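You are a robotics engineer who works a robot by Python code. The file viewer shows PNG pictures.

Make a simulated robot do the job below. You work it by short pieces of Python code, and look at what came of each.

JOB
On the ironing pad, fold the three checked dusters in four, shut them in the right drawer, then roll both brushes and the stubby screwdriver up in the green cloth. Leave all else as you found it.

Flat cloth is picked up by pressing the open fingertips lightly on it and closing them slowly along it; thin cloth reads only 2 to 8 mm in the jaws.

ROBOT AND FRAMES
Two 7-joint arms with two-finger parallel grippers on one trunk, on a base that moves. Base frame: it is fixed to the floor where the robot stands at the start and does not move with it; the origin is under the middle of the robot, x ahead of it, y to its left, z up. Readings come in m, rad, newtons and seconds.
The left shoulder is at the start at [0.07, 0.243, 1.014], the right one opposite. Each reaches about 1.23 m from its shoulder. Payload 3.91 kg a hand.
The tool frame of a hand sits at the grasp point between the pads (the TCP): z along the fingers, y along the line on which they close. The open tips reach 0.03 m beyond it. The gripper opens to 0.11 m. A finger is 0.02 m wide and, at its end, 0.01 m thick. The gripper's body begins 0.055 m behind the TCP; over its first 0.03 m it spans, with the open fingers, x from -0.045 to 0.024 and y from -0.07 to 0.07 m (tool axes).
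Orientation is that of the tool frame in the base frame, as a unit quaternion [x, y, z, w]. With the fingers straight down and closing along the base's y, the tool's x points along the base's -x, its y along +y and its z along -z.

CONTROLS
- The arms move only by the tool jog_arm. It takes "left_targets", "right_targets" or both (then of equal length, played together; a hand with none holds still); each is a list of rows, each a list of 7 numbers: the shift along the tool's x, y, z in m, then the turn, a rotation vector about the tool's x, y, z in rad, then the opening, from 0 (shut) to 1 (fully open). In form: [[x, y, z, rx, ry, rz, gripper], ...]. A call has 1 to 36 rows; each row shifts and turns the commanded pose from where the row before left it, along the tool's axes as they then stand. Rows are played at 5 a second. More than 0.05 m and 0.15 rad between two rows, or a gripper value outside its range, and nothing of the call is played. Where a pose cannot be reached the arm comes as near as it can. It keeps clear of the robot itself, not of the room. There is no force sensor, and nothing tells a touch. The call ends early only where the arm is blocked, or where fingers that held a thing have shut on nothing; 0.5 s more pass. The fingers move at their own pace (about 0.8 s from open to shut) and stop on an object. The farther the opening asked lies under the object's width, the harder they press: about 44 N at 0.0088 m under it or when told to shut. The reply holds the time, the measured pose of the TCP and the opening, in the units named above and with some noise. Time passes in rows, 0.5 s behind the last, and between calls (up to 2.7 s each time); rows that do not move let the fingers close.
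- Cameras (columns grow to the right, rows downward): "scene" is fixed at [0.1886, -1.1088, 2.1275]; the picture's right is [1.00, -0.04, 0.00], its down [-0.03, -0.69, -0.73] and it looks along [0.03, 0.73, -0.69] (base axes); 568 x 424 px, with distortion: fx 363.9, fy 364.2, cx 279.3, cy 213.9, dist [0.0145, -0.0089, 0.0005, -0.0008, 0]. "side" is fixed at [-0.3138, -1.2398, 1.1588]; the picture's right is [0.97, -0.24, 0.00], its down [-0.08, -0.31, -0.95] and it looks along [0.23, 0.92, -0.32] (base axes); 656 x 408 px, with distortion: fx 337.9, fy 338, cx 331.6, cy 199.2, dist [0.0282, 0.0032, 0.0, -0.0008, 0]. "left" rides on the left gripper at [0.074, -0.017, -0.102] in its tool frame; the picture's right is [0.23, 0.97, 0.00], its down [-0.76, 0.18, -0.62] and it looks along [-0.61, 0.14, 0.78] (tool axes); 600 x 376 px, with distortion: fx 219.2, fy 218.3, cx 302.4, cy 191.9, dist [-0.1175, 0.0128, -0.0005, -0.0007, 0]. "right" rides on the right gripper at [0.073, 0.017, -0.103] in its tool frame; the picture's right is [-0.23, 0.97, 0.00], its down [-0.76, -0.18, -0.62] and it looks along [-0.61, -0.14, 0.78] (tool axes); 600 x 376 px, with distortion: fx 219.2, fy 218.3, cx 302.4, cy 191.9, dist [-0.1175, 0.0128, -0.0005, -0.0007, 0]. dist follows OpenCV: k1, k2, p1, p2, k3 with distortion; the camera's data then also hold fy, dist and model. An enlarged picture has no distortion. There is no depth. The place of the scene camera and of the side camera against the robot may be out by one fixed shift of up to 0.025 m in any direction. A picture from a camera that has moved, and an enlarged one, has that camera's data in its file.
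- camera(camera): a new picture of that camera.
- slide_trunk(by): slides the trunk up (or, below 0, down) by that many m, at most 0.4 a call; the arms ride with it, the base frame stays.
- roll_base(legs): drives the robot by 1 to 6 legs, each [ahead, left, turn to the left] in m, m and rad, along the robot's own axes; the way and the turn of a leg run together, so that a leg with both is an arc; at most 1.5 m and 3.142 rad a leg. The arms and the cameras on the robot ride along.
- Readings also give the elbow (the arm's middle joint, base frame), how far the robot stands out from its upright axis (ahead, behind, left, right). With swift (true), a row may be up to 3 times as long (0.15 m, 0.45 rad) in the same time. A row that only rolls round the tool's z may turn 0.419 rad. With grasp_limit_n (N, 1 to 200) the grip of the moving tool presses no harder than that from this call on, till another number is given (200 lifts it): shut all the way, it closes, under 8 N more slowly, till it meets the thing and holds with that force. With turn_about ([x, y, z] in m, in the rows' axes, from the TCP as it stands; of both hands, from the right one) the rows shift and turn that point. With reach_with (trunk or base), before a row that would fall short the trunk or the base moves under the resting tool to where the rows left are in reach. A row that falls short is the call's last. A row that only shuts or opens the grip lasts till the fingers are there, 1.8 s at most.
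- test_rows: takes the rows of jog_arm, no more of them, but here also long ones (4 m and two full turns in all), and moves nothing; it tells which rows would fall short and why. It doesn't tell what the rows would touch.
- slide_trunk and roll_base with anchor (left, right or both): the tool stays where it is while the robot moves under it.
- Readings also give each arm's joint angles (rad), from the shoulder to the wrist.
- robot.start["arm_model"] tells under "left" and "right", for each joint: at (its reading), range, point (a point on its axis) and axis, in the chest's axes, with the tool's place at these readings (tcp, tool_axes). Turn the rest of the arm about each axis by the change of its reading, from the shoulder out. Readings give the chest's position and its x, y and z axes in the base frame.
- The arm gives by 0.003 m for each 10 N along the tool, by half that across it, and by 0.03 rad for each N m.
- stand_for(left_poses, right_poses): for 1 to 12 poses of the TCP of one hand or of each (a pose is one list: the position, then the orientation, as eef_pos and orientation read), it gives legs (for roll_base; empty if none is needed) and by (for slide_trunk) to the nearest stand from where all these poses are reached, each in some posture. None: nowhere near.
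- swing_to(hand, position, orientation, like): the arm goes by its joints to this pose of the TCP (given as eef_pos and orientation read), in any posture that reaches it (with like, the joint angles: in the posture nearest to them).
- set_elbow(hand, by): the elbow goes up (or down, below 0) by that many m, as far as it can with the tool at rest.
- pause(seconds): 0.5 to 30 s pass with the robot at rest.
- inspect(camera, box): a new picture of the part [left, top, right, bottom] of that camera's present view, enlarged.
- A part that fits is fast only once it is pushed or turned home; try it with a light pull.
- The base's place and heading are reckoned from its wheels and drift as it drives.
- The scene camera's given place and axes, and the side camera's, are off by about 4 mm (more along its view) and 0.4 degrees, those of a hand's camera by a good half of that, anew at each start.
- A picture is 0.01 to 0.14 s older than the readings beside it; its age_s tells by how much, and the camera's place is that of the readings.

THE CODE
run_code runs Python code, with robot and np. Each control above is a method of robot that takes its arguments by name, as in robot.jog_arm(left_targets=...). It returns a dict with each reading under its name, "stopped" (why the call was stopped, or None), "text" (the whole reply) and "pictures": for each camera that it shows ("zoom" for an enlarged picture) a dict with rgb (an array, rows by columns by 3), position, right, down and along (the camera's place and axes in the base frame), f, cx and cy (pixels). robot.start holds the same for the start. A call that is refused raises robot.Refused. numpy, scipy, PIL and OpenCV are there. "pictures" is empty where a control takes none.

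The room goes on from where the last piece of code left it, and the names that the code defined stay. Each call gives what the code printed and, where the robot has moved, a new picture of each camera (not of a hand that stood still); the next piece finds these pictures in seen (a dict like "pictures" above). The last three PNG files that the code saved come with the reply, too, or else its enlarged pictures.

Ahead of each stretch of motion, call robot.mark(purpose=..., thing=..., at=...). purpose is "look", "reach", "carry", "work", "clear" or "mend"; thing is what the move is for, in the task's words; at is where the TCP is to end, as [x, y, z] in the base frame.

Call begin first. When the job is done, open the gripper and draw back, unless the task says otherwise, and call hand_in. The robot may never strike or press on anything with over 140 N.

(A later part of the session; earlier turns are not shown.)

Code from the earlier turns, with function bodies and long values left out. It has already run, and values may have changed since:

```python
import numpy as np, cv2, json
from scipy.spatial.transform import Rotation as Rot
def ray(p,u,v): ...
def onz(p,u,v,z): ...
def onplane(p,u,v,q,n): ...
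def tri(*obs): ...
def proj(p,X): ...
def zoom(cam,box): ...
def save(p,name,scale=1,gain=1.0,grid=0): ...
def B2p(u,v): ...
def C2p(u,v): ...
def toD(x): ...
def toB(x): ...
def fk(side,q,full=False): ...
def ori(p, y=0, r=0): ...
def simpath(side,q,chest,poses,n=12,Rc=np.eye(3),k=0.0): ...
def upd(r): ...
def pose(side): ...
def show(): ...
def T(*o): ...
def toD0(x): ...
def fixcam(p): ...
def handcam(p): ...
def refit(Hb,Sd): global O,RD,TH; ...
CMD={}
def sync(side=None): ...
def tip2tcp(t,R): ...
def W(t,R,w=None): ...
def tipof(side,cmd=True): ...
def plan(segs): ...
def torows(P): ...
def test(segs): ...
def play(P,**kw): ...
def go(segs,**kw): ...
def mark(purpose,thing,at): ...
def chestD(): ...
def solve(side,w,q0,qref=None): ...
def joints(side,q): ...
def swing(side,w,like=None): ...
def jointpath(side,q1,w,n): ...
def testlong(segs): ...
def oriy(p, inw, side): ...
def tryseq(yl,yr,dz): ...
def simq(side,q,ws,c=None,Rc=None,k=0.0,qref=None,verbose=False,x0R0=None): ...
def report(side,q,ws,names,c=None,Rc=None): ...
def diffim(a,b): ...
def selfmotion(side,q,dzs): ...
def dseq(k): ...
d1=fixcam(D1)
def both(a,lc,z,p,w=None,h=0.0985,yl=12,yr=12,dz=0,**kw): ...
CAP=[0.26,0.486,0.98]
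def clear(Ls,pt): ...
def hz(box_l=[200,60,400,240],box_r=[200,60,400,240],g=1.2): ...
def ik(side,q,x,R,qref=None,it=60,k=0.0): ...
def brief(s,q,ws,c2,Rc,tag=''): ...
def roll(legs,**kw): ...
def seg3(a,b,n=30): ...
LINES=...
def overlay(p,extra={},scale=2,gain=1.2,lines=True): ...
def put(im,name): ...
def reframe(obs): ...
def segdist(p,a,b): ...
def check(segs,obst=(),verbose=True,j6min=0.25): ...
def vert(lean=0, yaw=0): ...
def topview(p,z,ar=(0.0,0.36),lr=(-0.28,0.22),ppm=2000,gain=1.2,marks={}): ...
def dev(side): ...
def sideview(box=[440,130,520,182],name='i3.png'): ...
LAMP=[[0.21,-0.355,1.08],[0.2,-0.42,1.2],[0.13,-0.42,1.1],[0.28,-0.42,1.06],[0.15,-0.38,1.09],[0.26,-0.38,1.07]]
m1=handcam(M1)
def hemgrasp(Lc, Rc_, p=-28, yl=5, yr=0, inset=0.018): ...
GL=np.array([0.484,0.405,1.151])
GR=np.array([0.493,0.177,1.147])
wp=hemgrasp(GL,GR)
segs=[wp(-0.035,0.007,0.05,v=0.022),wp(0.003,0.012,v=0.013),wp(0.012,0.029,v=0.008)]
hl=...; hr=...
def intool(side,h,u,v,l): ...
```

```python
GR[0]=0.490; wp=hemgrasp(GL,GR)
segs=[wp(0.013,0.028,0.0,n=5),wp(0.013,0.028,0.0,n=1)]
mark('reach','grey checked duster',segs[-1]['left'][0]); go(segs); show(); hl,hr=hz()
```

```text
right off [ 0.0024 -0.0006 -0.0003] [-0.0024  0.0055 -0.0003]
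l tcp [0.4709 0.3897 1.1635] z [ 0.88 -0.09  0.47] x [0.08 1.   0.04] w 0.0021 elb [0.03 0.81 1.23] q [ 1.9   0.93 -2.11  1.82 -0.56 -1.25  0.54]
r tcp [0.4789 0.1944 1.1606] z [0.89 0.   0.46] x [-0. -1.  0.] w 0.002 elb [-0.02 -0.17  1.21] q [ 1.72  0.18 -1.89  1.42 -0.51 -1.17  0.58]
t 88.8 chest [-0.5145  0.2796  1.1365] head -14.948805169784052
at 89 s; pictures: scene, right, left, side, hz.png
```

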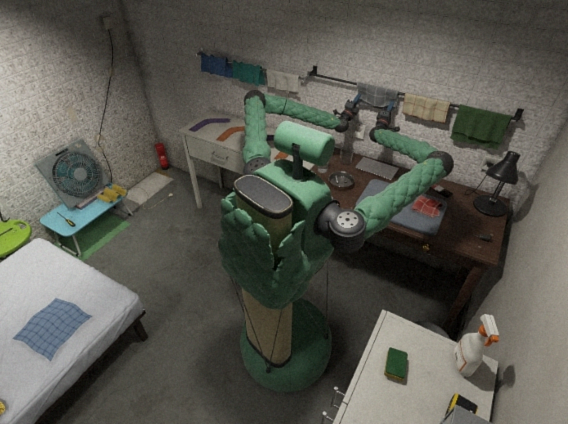

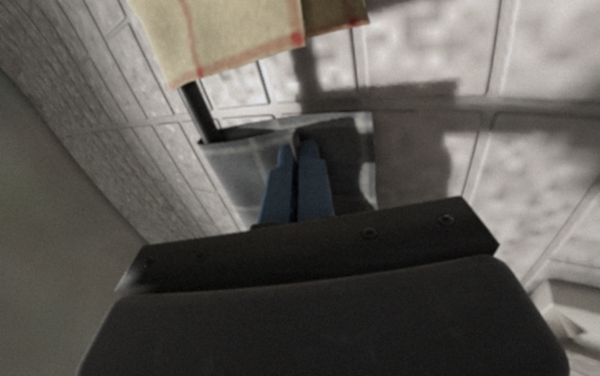

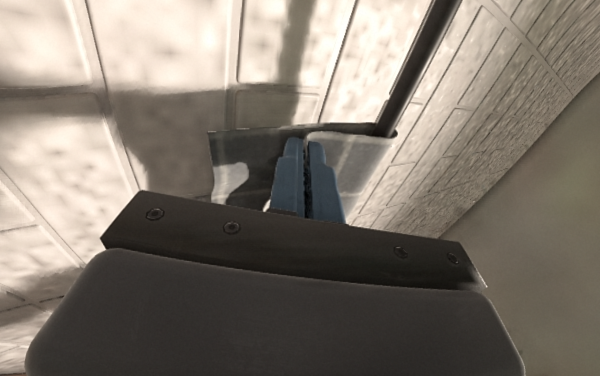

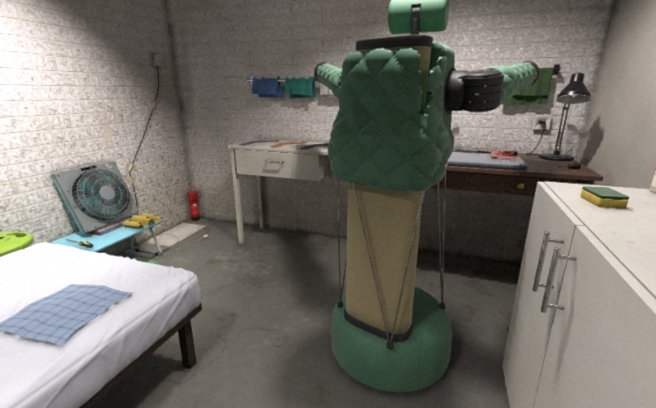

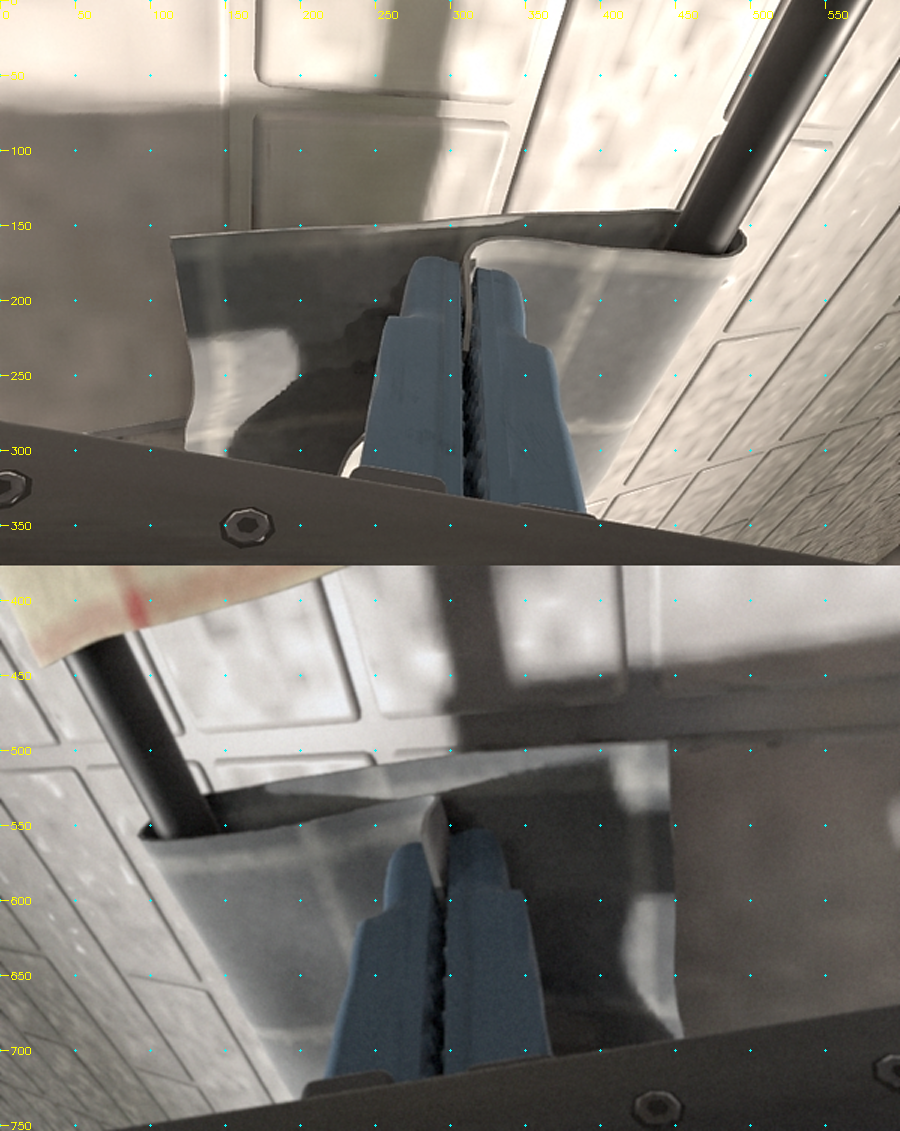

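```python
def pair(a,lc,z,p,w=None,h=0.096,yl=5,yr=0,sk=0.0,**kw):
    # sk: the right hand stands that much farther along the cloth's length than the left (it holds less of the hem)
    return dict(left=W([a,lc+h,z-sk/2],oriy(p,yl,'left'),w),right=W([a,lc-h,z+sk/2],oriy(p,yr,'right'),w),**kw)
lr=0.291; lc=0.063; sk=0.008
segs=[pair(0.455,lr,1.21,-26,v=0.022),pair(0.41,lr,1.32,-20,v=0.032,sk=sk),pair(0.345,lr,1.425,-10,v=0.032,sk=sk),pair(0.29,lr-0.03,1.37,5,v=0.03,sk=sk),pair(0.23,0.13,1.2,38,v=0.036,sk=sk),pair(0.195,lc,1.05,55,v=0.028,sk=sk)]
if check(segs,LAMP+[CAP]):
    mark('carry','grey checked duster',segs[-1]['left'][0]); go(segs); show()
    k3=sideview([420,95,540,180]); I1=zoom('left',[60,0,400,215]); I2=zoom('right',[220,0,580,225])
    put(overlay(handcam(I1)),'i1.png'); put(overlay(handcam(I2)),'i2.png')
```

```text
l rows 27 lim j4 0.29 min|j6| 1.16 err 0.000 elb minz 1.24 minl 0.67 end [ 2.09  0.61 -1.94  2.15  1.26 -1.33  0.24] [0.07 0.67 1.35] clear [0.463, 0.522, 0.519, 0.541, 0.481, 0.496, 0.074]
r rows 27 lim j4 0.44 min|j6| 1.10 err 0.000 elb minz 1.22 minl -0.41 end [ 2.04  0.79 -1.91  2.08  1.3  -1.1  -0.45] [-0.26 -0.41  1.31] clear [0.242, 0.251, 0.232, 0.327, 0.218, 0.282, 0.254]
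right off [ 0.0029 -0.0012 -0.0007] [0.0009 0.0034 0.0024]
l tcp [0.1789 0.1615 1.0693] z [ 0.57 -0.09 -0.82] x [ 0.05  1.   -0.07] w 0.0021 elb [0.07 0.67 1.35] q [ 2.09  0.62 -1.95  2.15  1.24 -1.32  0.24]
r tcp [ 0.1807 -0.0342  1.0779] z [ 0.57  0.   -0.82] x [ 0. -1. -0.] w 0.002 elb [-0.26 -0.41  1.31] q [ 2.04  0.78 -1.92  2.07  1.3  -1.09 -0.44]
t 95.4 chest [-0.5175  0.2758  1.1367] head -14.948805169784052
at 96 s; pictures: scene, right, left, side, i3.png, i1.png, i2.png
```

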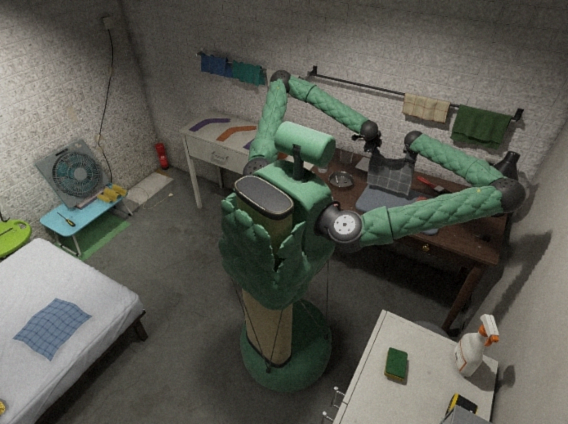

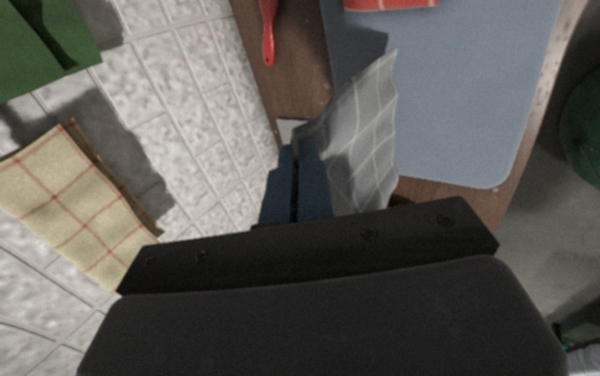

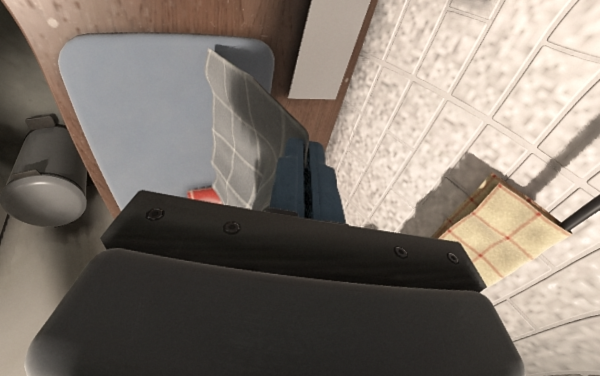

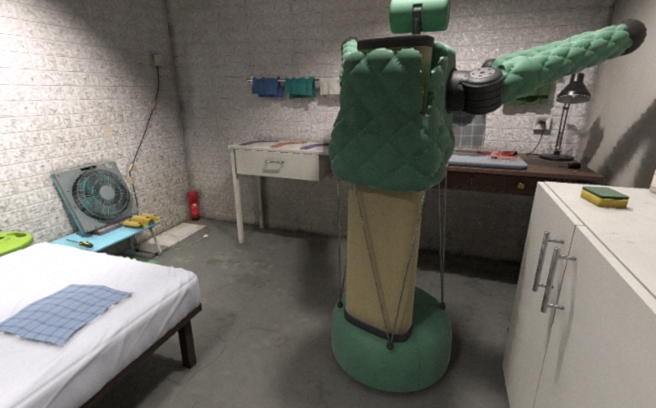

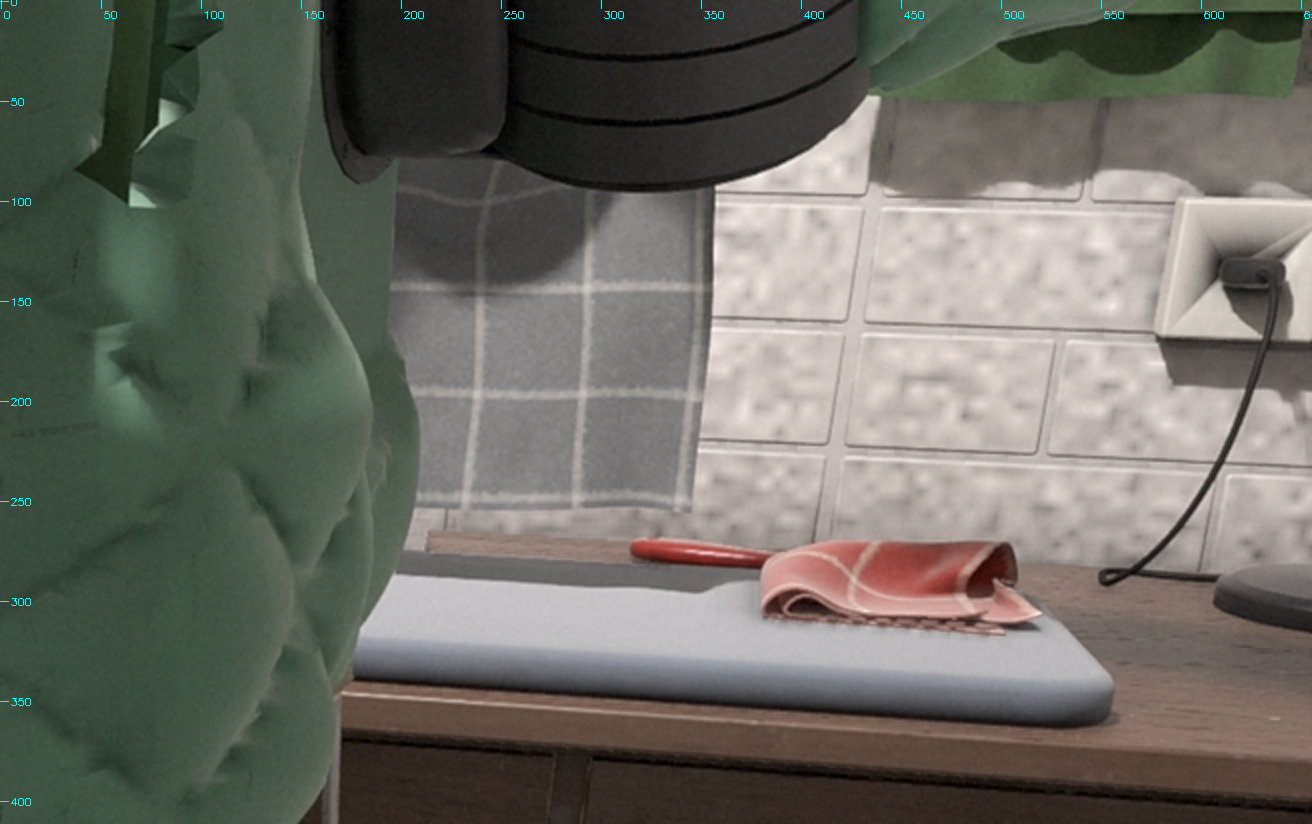

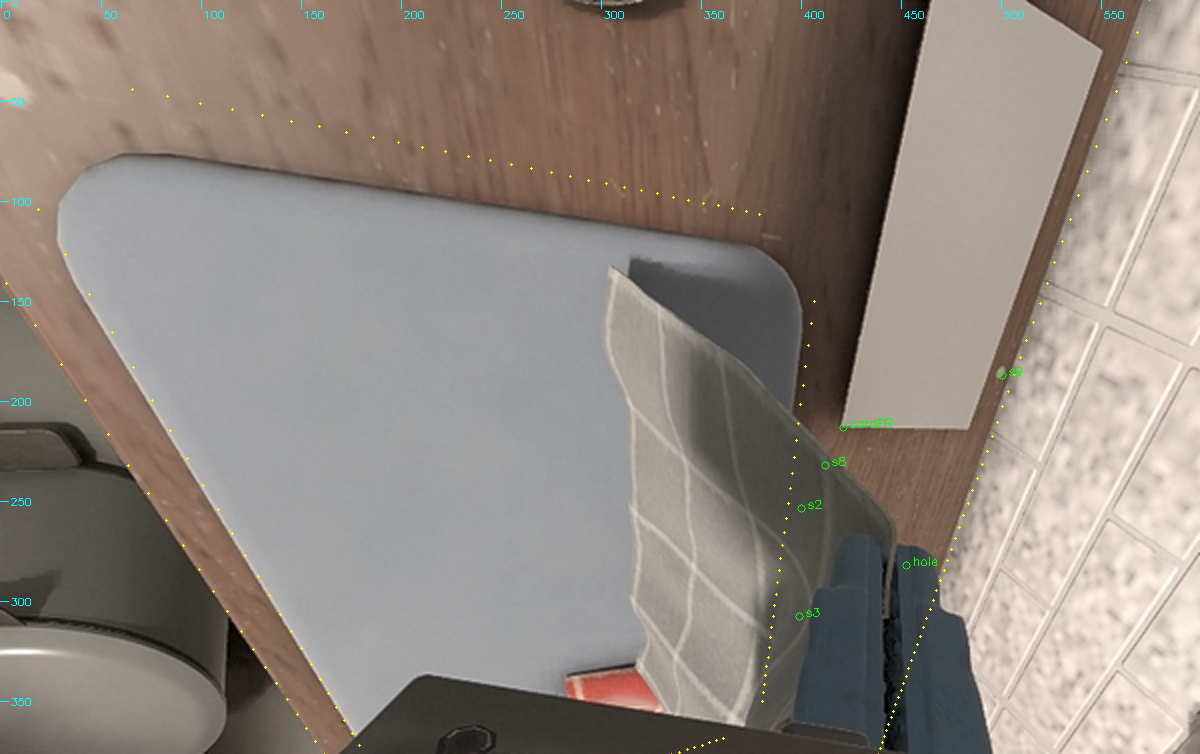

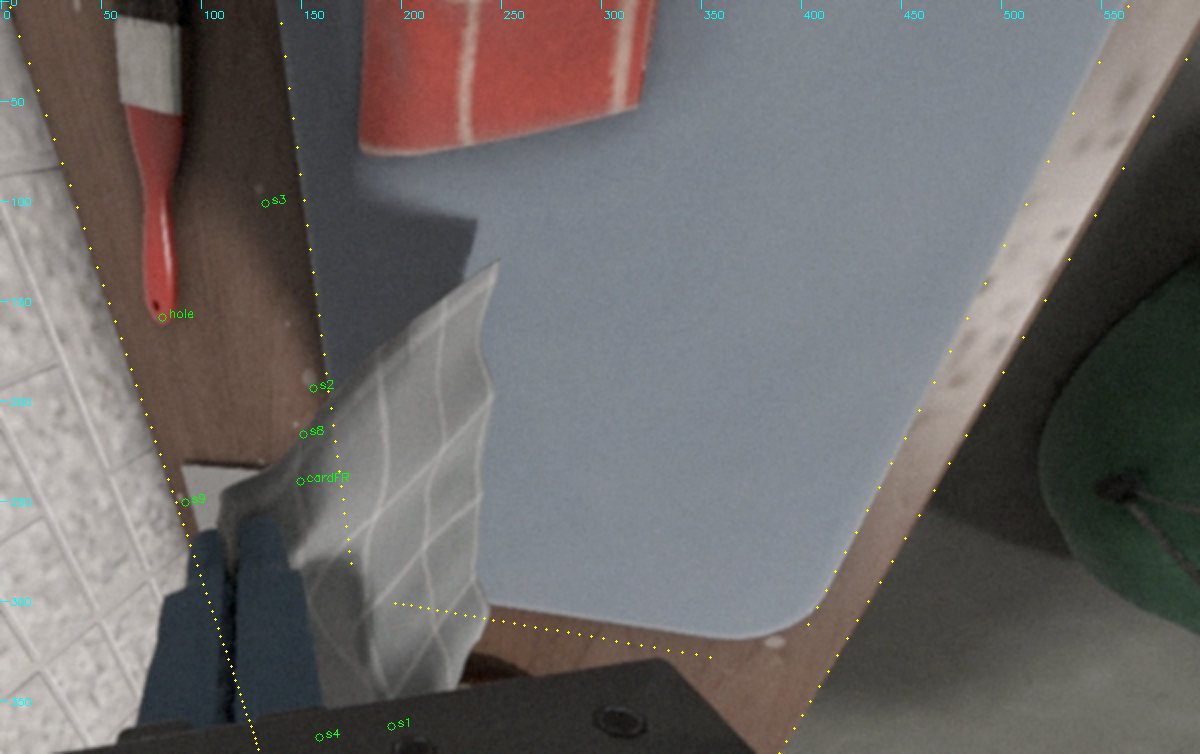

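```python
i1,i2=handcam(I1),handcam(I2)
print('pad left',onz(i1,100,79,0.77),onz(i1,350,118,0.77),onz(i2,300,311,0.778))
print('pad back',onz(i1,400,170,0.776),onz(i2,152,100,0.776),'front',onz(i1,100,250,0.776),onz(i2,480,150,0.776))
print('BR',tri((i2,249,129),(k3,345,255)),'BL',onz(i1,304,133,0.83),onz(i1,304,133,0.84))
print('red left edge',onz(i2,318,52,0.79),onz(i2,190,76,0.795))
```

```text
pad left [0.07   0.1821 0.77  ] [0.2565 0.1835 0.77  ] [0.1266 0.1762 0.778 ]
pad back [0.3207 0.1388 0.776 ] [ 0.3256 -0.1075  0.776 ] front [0.0202 0.0541 0.776 ] [ 0.0279 -0.0147  0.776 ]
BR (array([ 0.1953, -0.0613,  0.8335]), [0.0051, 0.0051]) BL [0.1925 0.1777 0.83  ] [0.1898 0.1799 0.84  ]
red left edge [ 0.1534 -0.1067  0.79  ] [ 0.2662 -0.1177  0.795 ]
at 96 s; pictures: none, as the robot has not moved
```

```python
LINES[2:]=[seg3([0.022,-0.21,0.774],[0.022,0.14,0.774]),seg3([0.324,-0.21,0.774],[0.324,0.14,0.774]),seg3([0.06,-0.255,0.774],[0.29,-0.255,0.774]),seg3([0.06,0.183,0.774],[0.29,0.183,0.774])]
lc=0.051
segs=[pair(0.195,lc,1.004,55,v=0.018,sk=sk),pair(0.23,lc,0.982,56,v=0.014,sk=sk),pair(0.342,lc,0.872,60,v=0.017,sk=sk)]
if check(segs,LAMP+[CAP]):
    mark('carry','grey checked duster',segs[-1]['left'][0]); go(segs); show()
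    J1=zoom('left',[20,0,400,240]); J2=zoom('right',[210,0,590,240])
    put(overlay(handcam(J1)),'i1.png'); put(overlay(handcam(J2)),'i2.png')
```

```text
l rows 16 lim j4 0.37 min|j6| 1.08 err 0.000 elb minz 1.24 minl 0.62 end [ 1.83  0.55 -2.05  1.8   1.15 -1.08  0.07] [0.12 0.62 1.24] clear [0.441, 0.516, 0.506, 0.508, 0.466, 0.467, 0.156]
r rows 16 lim j4 0.43 min|j6| 0.92 err 0.000 elb minz 1.22 minl -0.42 end [ 1.78  0.58 -1.99  1.67  1.27 -0.92 -0.58] [-0.14 -0.35  1.22] clear [0.177, 0.218, 0.179, 0.272, 0.161, 0.227, 0.461]
right off [ 0.0026 -0.0003 -0.0006] [-0.0035  0.0001  0.0045]
l tcp [0.3275 0.1494 0.8929] z [ 0.5  -0.08 -0.86] x [ 0.04  1.   -0.07] w 0.0021 elb [0.12 0.62 1.25] q [ 1.84  0.55 -2.06  1.8   1.13 -1.08  0.09]
r tcp [ 0.3296 -0.0453  0.9014] z [ 0.5  -0.   -0.87] x [ 0. -1.  0.] w 0.002 elb [-0.14 -0.35  1.22] q [ 1.78  0.58 -1.99  1.68  1.25 -0.92 -0.57]
t 100.3 chest [-0.5157  0.2756  1.1371] head -14.948805169784052
at 101 s; pictures: scene, right, left, side, i1.png, i2.png
```

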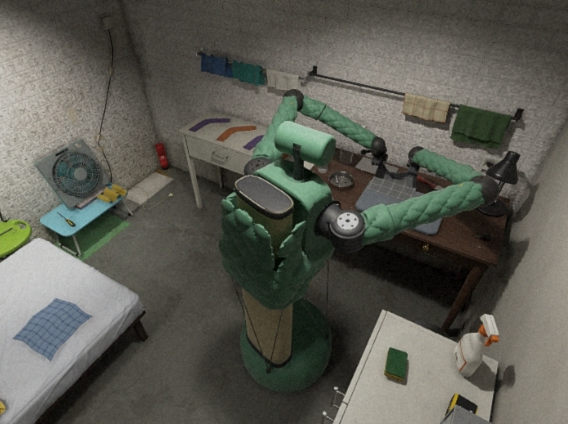

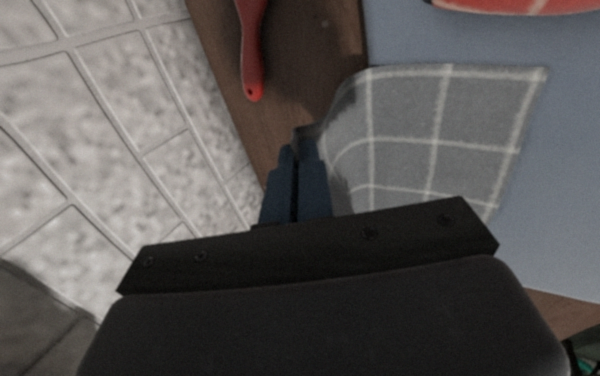

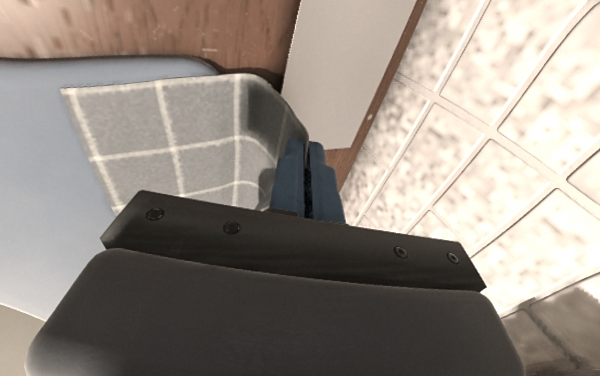

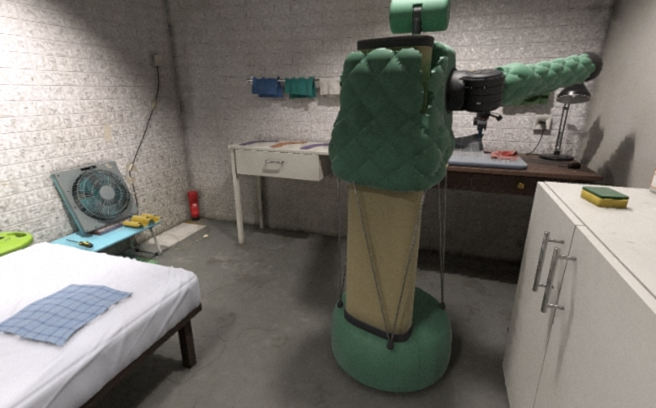

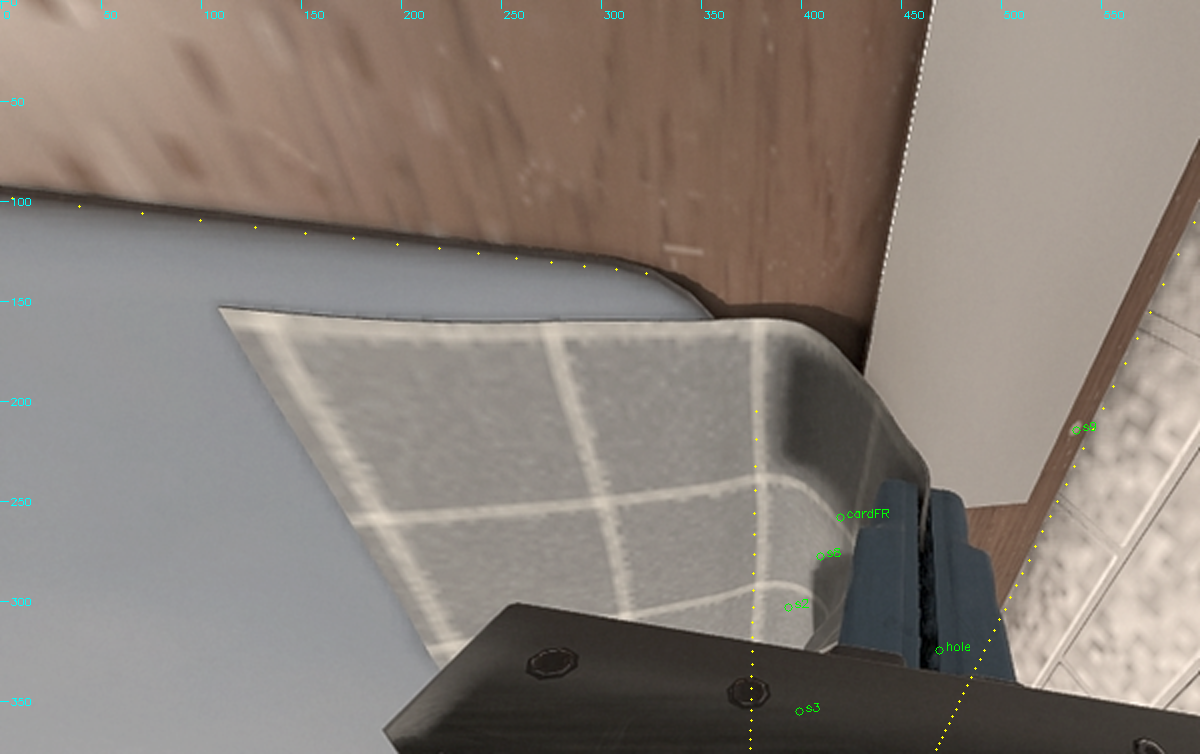

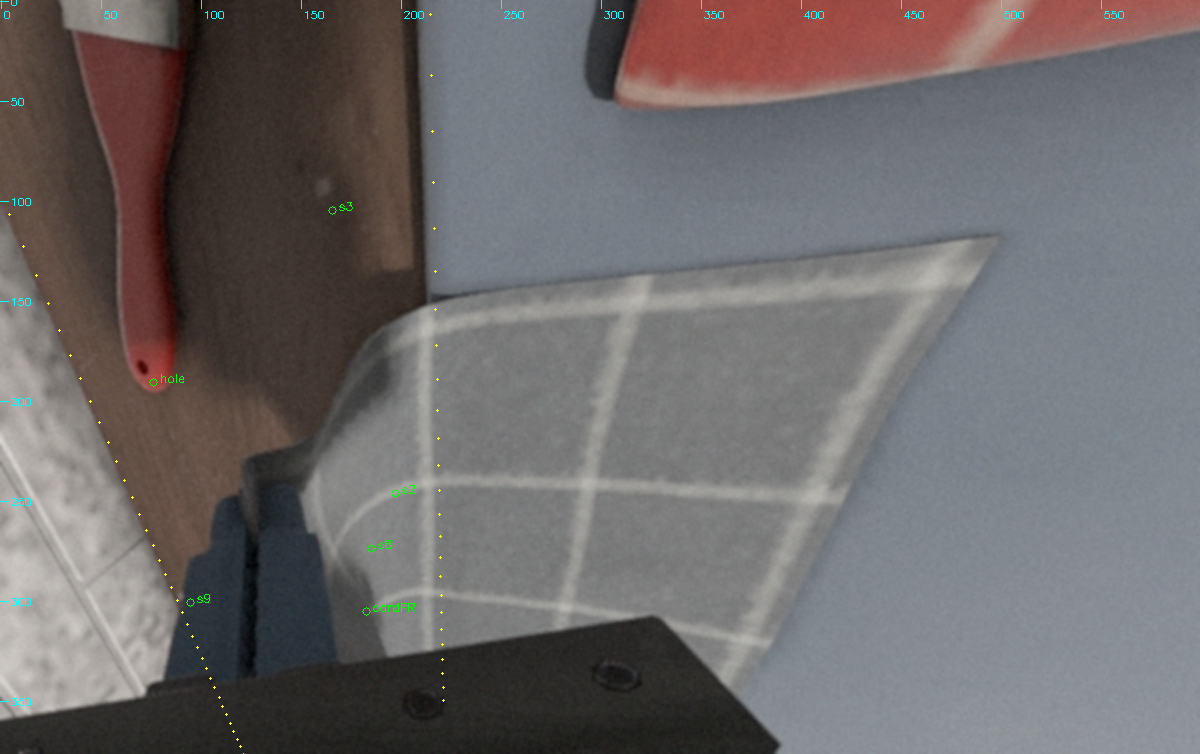

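```python
j1,j2=handcam(J1),handcam(J2)
cl=onz(j1,109,153,0.784); cr=onz(j2,499,118,0.784); print(cl,cr,tri((j1,313,308),(j2,281,304)))
def foldback(cl,cr,dl,dr,h=0.096,yl=5,yr=0):
    lc=(cl[1]+cr[1])/2
    def wp(da,z,p,w=None,**kw): return dict(left=W([cl[0]+dl+da,lc+h,z],oriy(p,yl,'left'),w),right=W([cr[0]+dr+da,lc-h,z],oriy(p,yr,'right'),w),**kw)
    return wp
wp=foldback(cl,cr,0.032,0.023)
segs=[wp(0.08,0.866,56,v=0.016),wp(0.032,0.832,50,v=0.015),wp(0.0,0.799,45,v=0.012)]
if check(segs,LAMP+[CAP]):
    mark('work','grey checked duster',segs[-1]['left'][0]); go(segs); show()
    k3=sideview([435,130,515,182]); put(overlay(fixcam(zoom('scene',[350,165,440,230])),lines=False),'i1.png'); hz([150,40,450,220],[150,40,450,220],1.5)
```

```text
[0.2009 0.1689 0.784 ] [ 0.1985 -0.078   0.784 ] (array([0.267 , 0.0476, 0.7811]), [0.0014, 0.0014])
l rows 13 lim j3 0.42 min|j6| 1.09 err 0.000 elb minz 1.21 minl 0.59 end [ 1.75  0.5  -2.15  2.06  0.66 -1.29  0.52] [0.13 0.59 1.21] clear [0.445, 0.534, 0.519, 0.507, 0.476, 0.468, 0.15]
r rows 13 lim j4 0.48 min|j6| 0.89 err 0.000 elb minz 1.15 minl -0.42 end [ 1.64  0.78 -2.02  2.03  0.58 -0.92 -0.11] [-0.21 -0.42  1.15] clear [0.18, 0.222, 0.18, 0.274, 0.162, 0.231, 0.463]
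right off [ 0.0025 -0.0011 -0.0008] [-0.0021 -0.0003  0.0021]
l tcp [0.2128 0.1438 0.8192] z [ 0.71 -0.09 -0.7 ] x [ 0.06  1.   -0.06] w 0.0021 elb [0.13 0.6  1.2 ] q [ 1.75  0.5  -2.14  2.06  0.64 -1.3   0.52]
r tcp [ 0.2027 -0.0517  0.8194] z [ 0.71  0.   -0.71] x [ 0. -1.  0.] w 0.002 elb [-0.22 -0.42  1.15] q [ 1.64  0.78 -2.02  2.03  0.56 -0.92 -0.11]
t 103.6 chest [-0.5169  0.2749  1.1359] head -14.948805169784052
at 104 s; pictures: scene, right, left, side, i3.png, i1.png, hz.png
```

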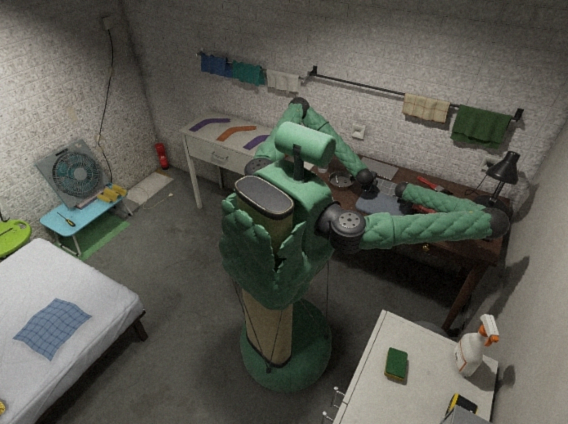

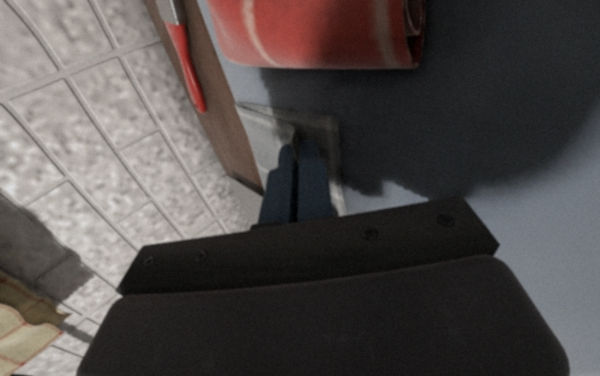

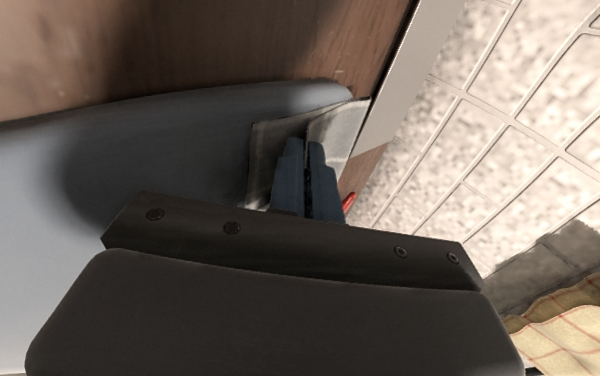

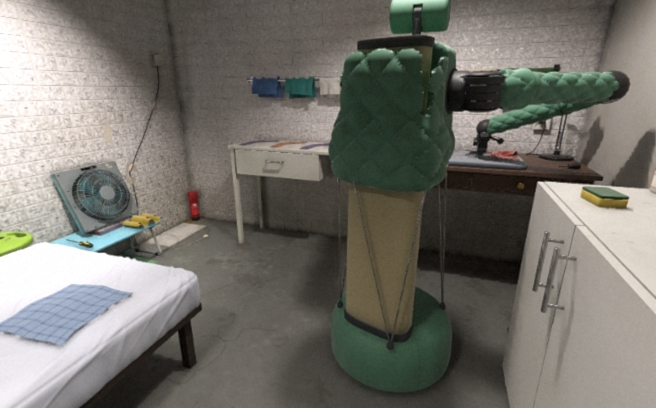

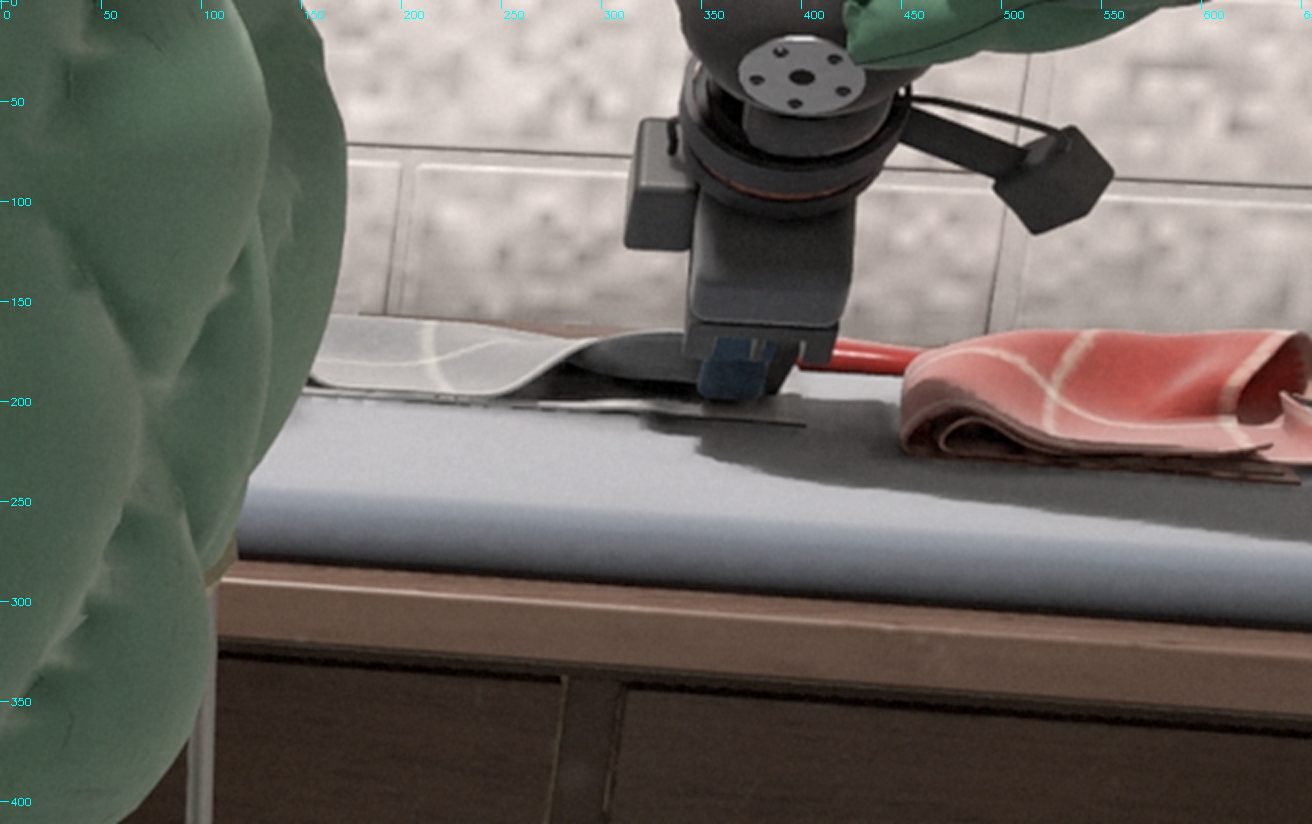

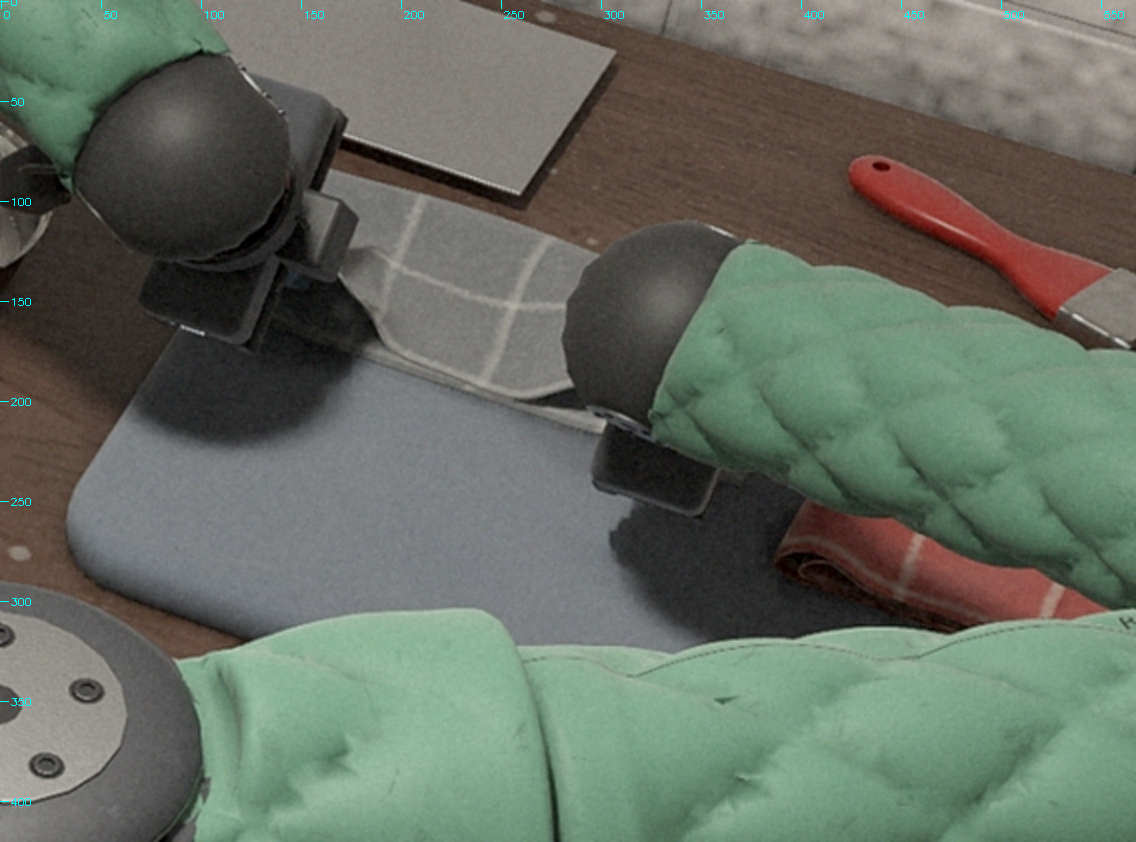

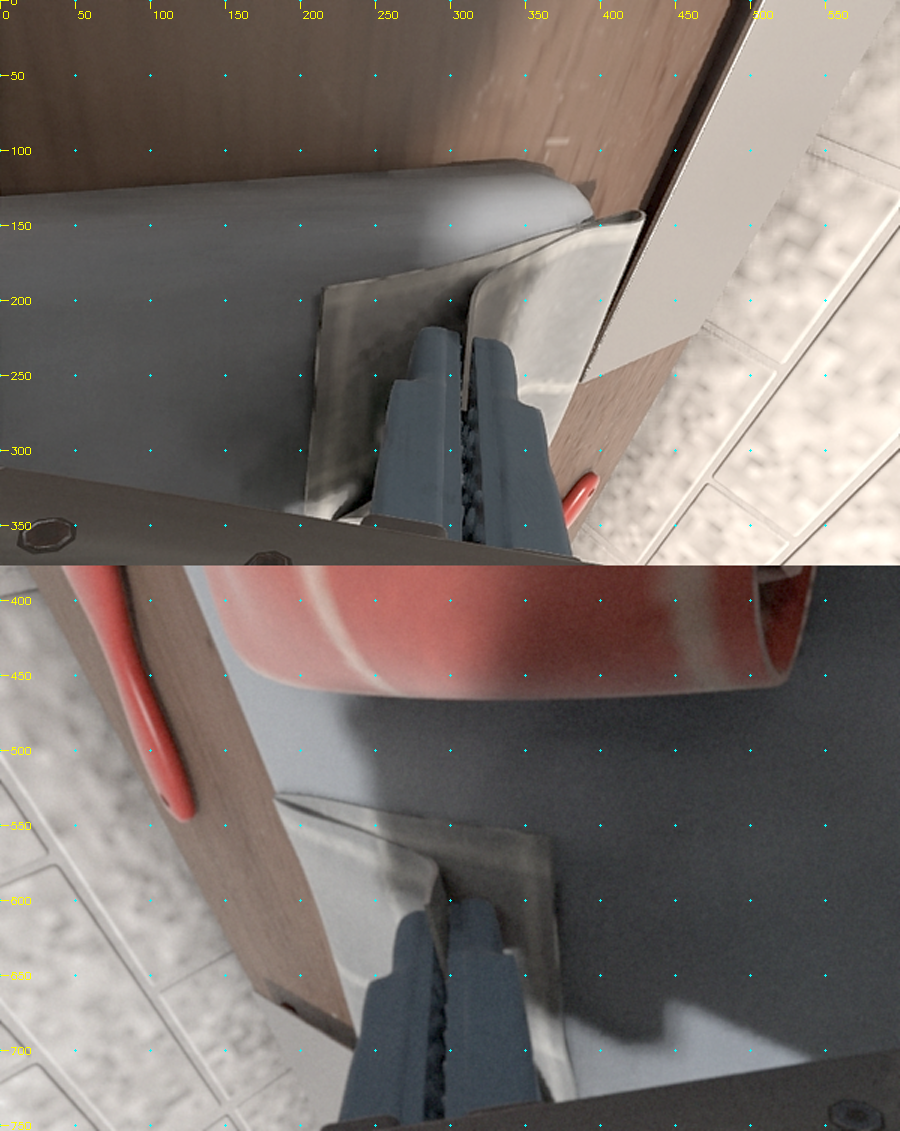

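```python
hl,hr=hz([150,40,450,220],[150,40,450,220],1.5)
print(onz(hl,215,191,0.784),onz(hr,367,558-376,0.784),'fold',onz(hl,428,143,0.79),onz(hr,183,531-376,0.79))
print(tipof('left'),tipof('right'))
import os; os.remove('hz.png')
```

```text
[0.2003 0.1688 0.784 ] [ 0.2005 -0.0776  0.784 ] fold [0.3141 0.176  0.79  ] [ 0.3105 -0.0838  0.79  ]
[0.2329 0.1415 0.799 ] [ 0.2215 -0.0505  0.799 ]
at 104 s; pictures: 153_zoom.png, 154_zoom.png
```

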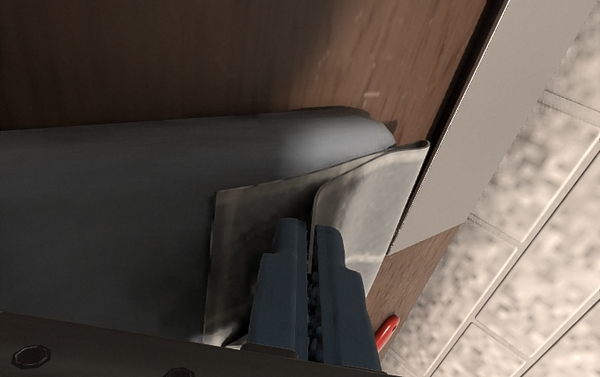

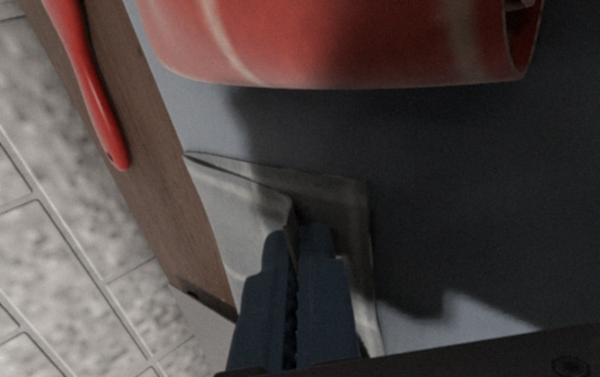

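```python
rel=[wp(-0.005,0.799,45,0.0,n=1),wp(0.002,0.806,45,0.02,n=3),wp(-0.048,0.812,45,0.02,v=0.016)]
nxt=[dict(left=W([0.19,0.10,0.865],ori(62,-3,60),0.035),right=W([0.14,-0.11,0.885],oriy(48,0,'right'),0.04),v=0.03),dict(left=W([0.255,-0.058,0.845],vert(2),0.04),right=W([0.13,-0.22,0.93],oriy(50,-5,'right'),0.05),v=0.033)]
if check(rel+nxt,LAMP+[CAP]) and 'every row' in robot.test_rows(**torows(plan(rel+nxt)))['text']:
    mark('clear','grey checked duster',rel[-1]['left'][0]); go(rel)
    mark('reach','grey checked duster',nxt[-1]['left'][0]); go(nxt); show()
    K1=zoom('left',[100,0,520,260]); put(topview(handcam(K1),0.787,ar=(0.12,0.36),lr=(-0.26,0.2),ppm=2500),'t.png'); k3=sideview([435,130,515,182])
```

```text
l rows 22 lim j4 0.36 min|j6| 1.29 err 0.000 elb minz 1.12 minl 0.42 end [ 1.55  0.19 -1.67  1.36  1.57 -1.5   1.42] [0.14 0.42 1.12] clear [0.238, 0.328, 0.321, 0.295, 0.276, 0.259, 0.122]
r rows 22 lim j4 0.30 min|j6| 0.92 err 0.000 elb minz 1.15 minl -0.50 end [ 1.95  1.13 -2.08  2.17  0.96 -0.95 -0.53] [-0.4  -0.5   1.21] clear [0.137, 0.219, 0.13, 0.225, 0.105, 0.19, 0.48]
right off [ 0.0025 -0.0003 -0.0007] [ 0.0023 -0.0001  0.0025]
l tcp [ 0.2558 -0.059   0.8738] z [-0.    0.03 -1.  ] x [-1.  0.  0.] w 0.0411 elb [0.14 0.43 1.12] q [ 1.55  0.2  -1.67  1.37  1.56 -1.5   1.43]
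r tcp [ 0.1133 -0.2177  0.9522] z [ 0.64 -0.08 -0.76] x [-0.05 -1.    0.06] w 0.05 elb [-0.4  -0.49  1.22] q [ 1.96  1.12 -2.1   2.17  0.95 -0.95 -0.51]
t 110.7 chest [-0.5176  0.2722  1.1355] head -14.948805169784052
at 111 s; pictures: scene, right, left, side, t.png, i3.png
```

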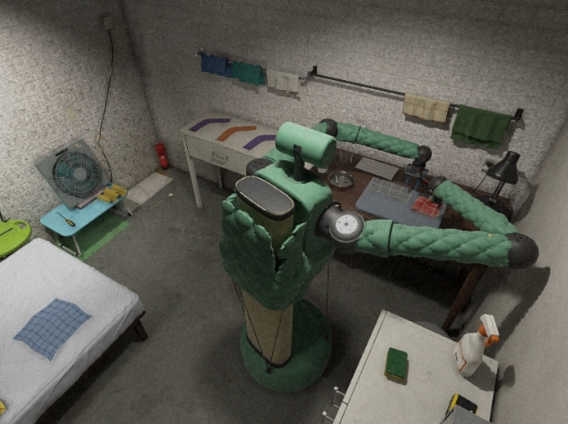

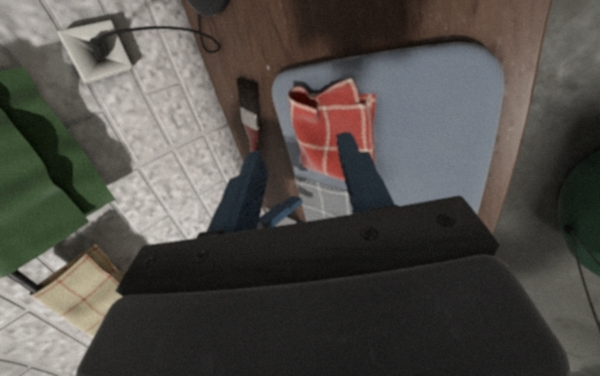

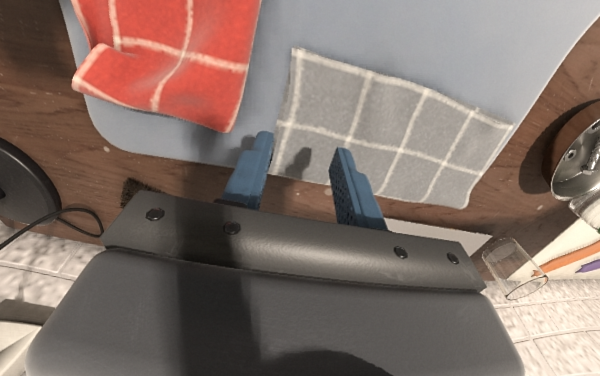

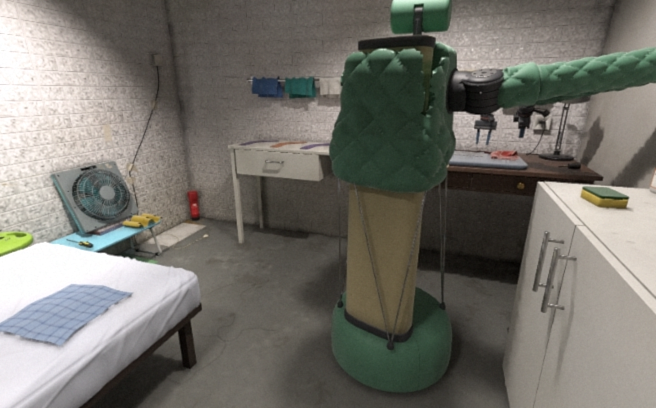

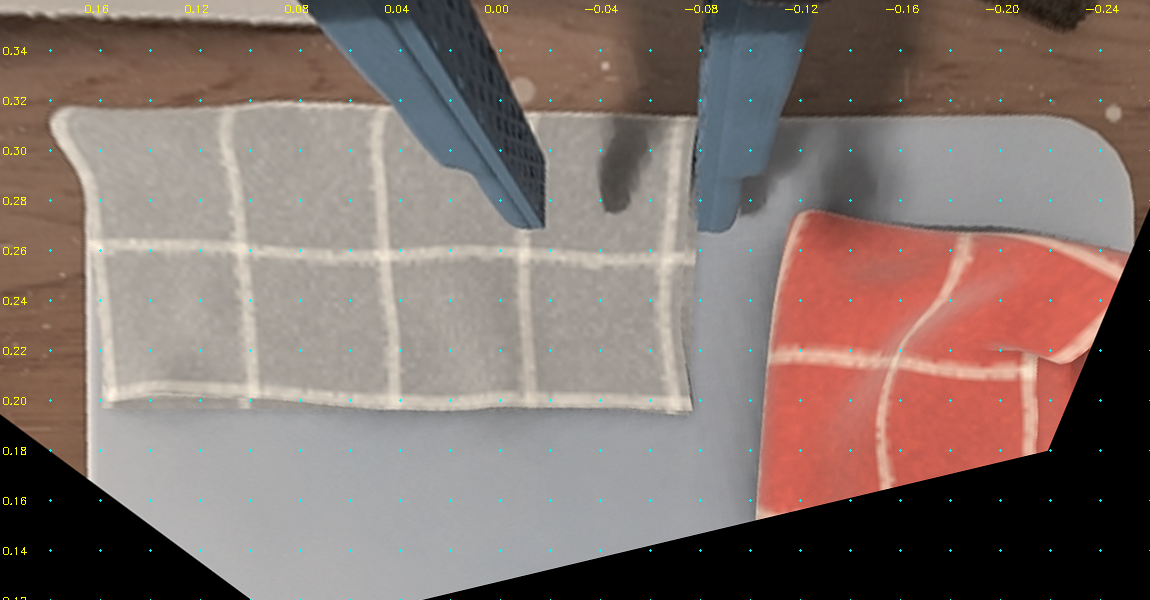

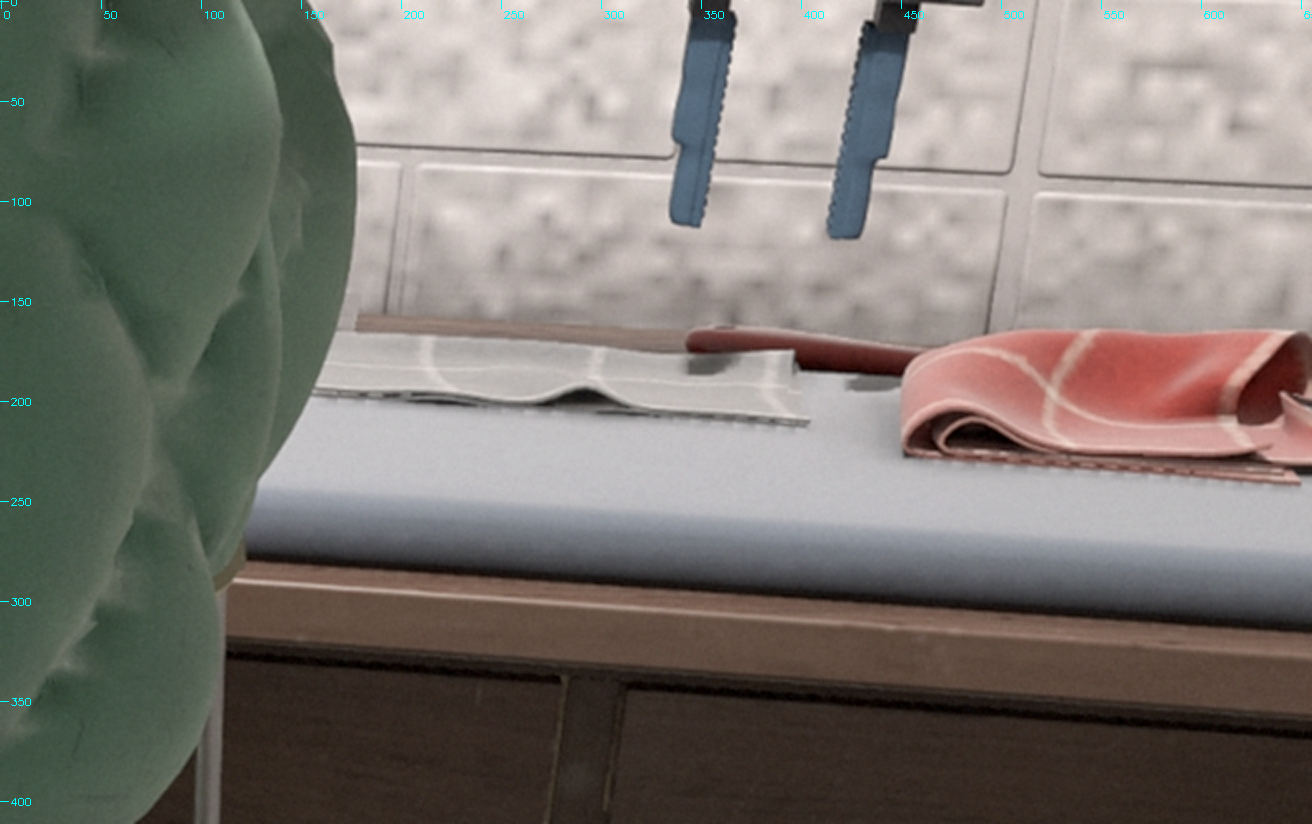

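```python
segs=[dict(left=W([0.252,-0.064,0.80],vert(2.5),0.04),v=0.02),dict(left=W([0.252,-0.064,0.783],vert(2.5)),v=0.006)]
mark('reach','grey checked duster',segs[-1]['left'][0]); go(segs); print(dev('left'),tipof('left',False),Rot.from_matrix(pose('left')[1]@CMD['left'][1].T).as_rotvec())
k3=sideview([455,140,515,179]); put(overlay(handcam(zoom('left',[200,60,400,220])),lines=False),'i2.png')
```

```text
[0.0011 0.0002 0.0019] [ 0.2532 -0.0638  0.7849] [-0.0026 -0.0037  0.0015]
at 112 s; pictures: scene, left, side, i3.png, i2.png
```

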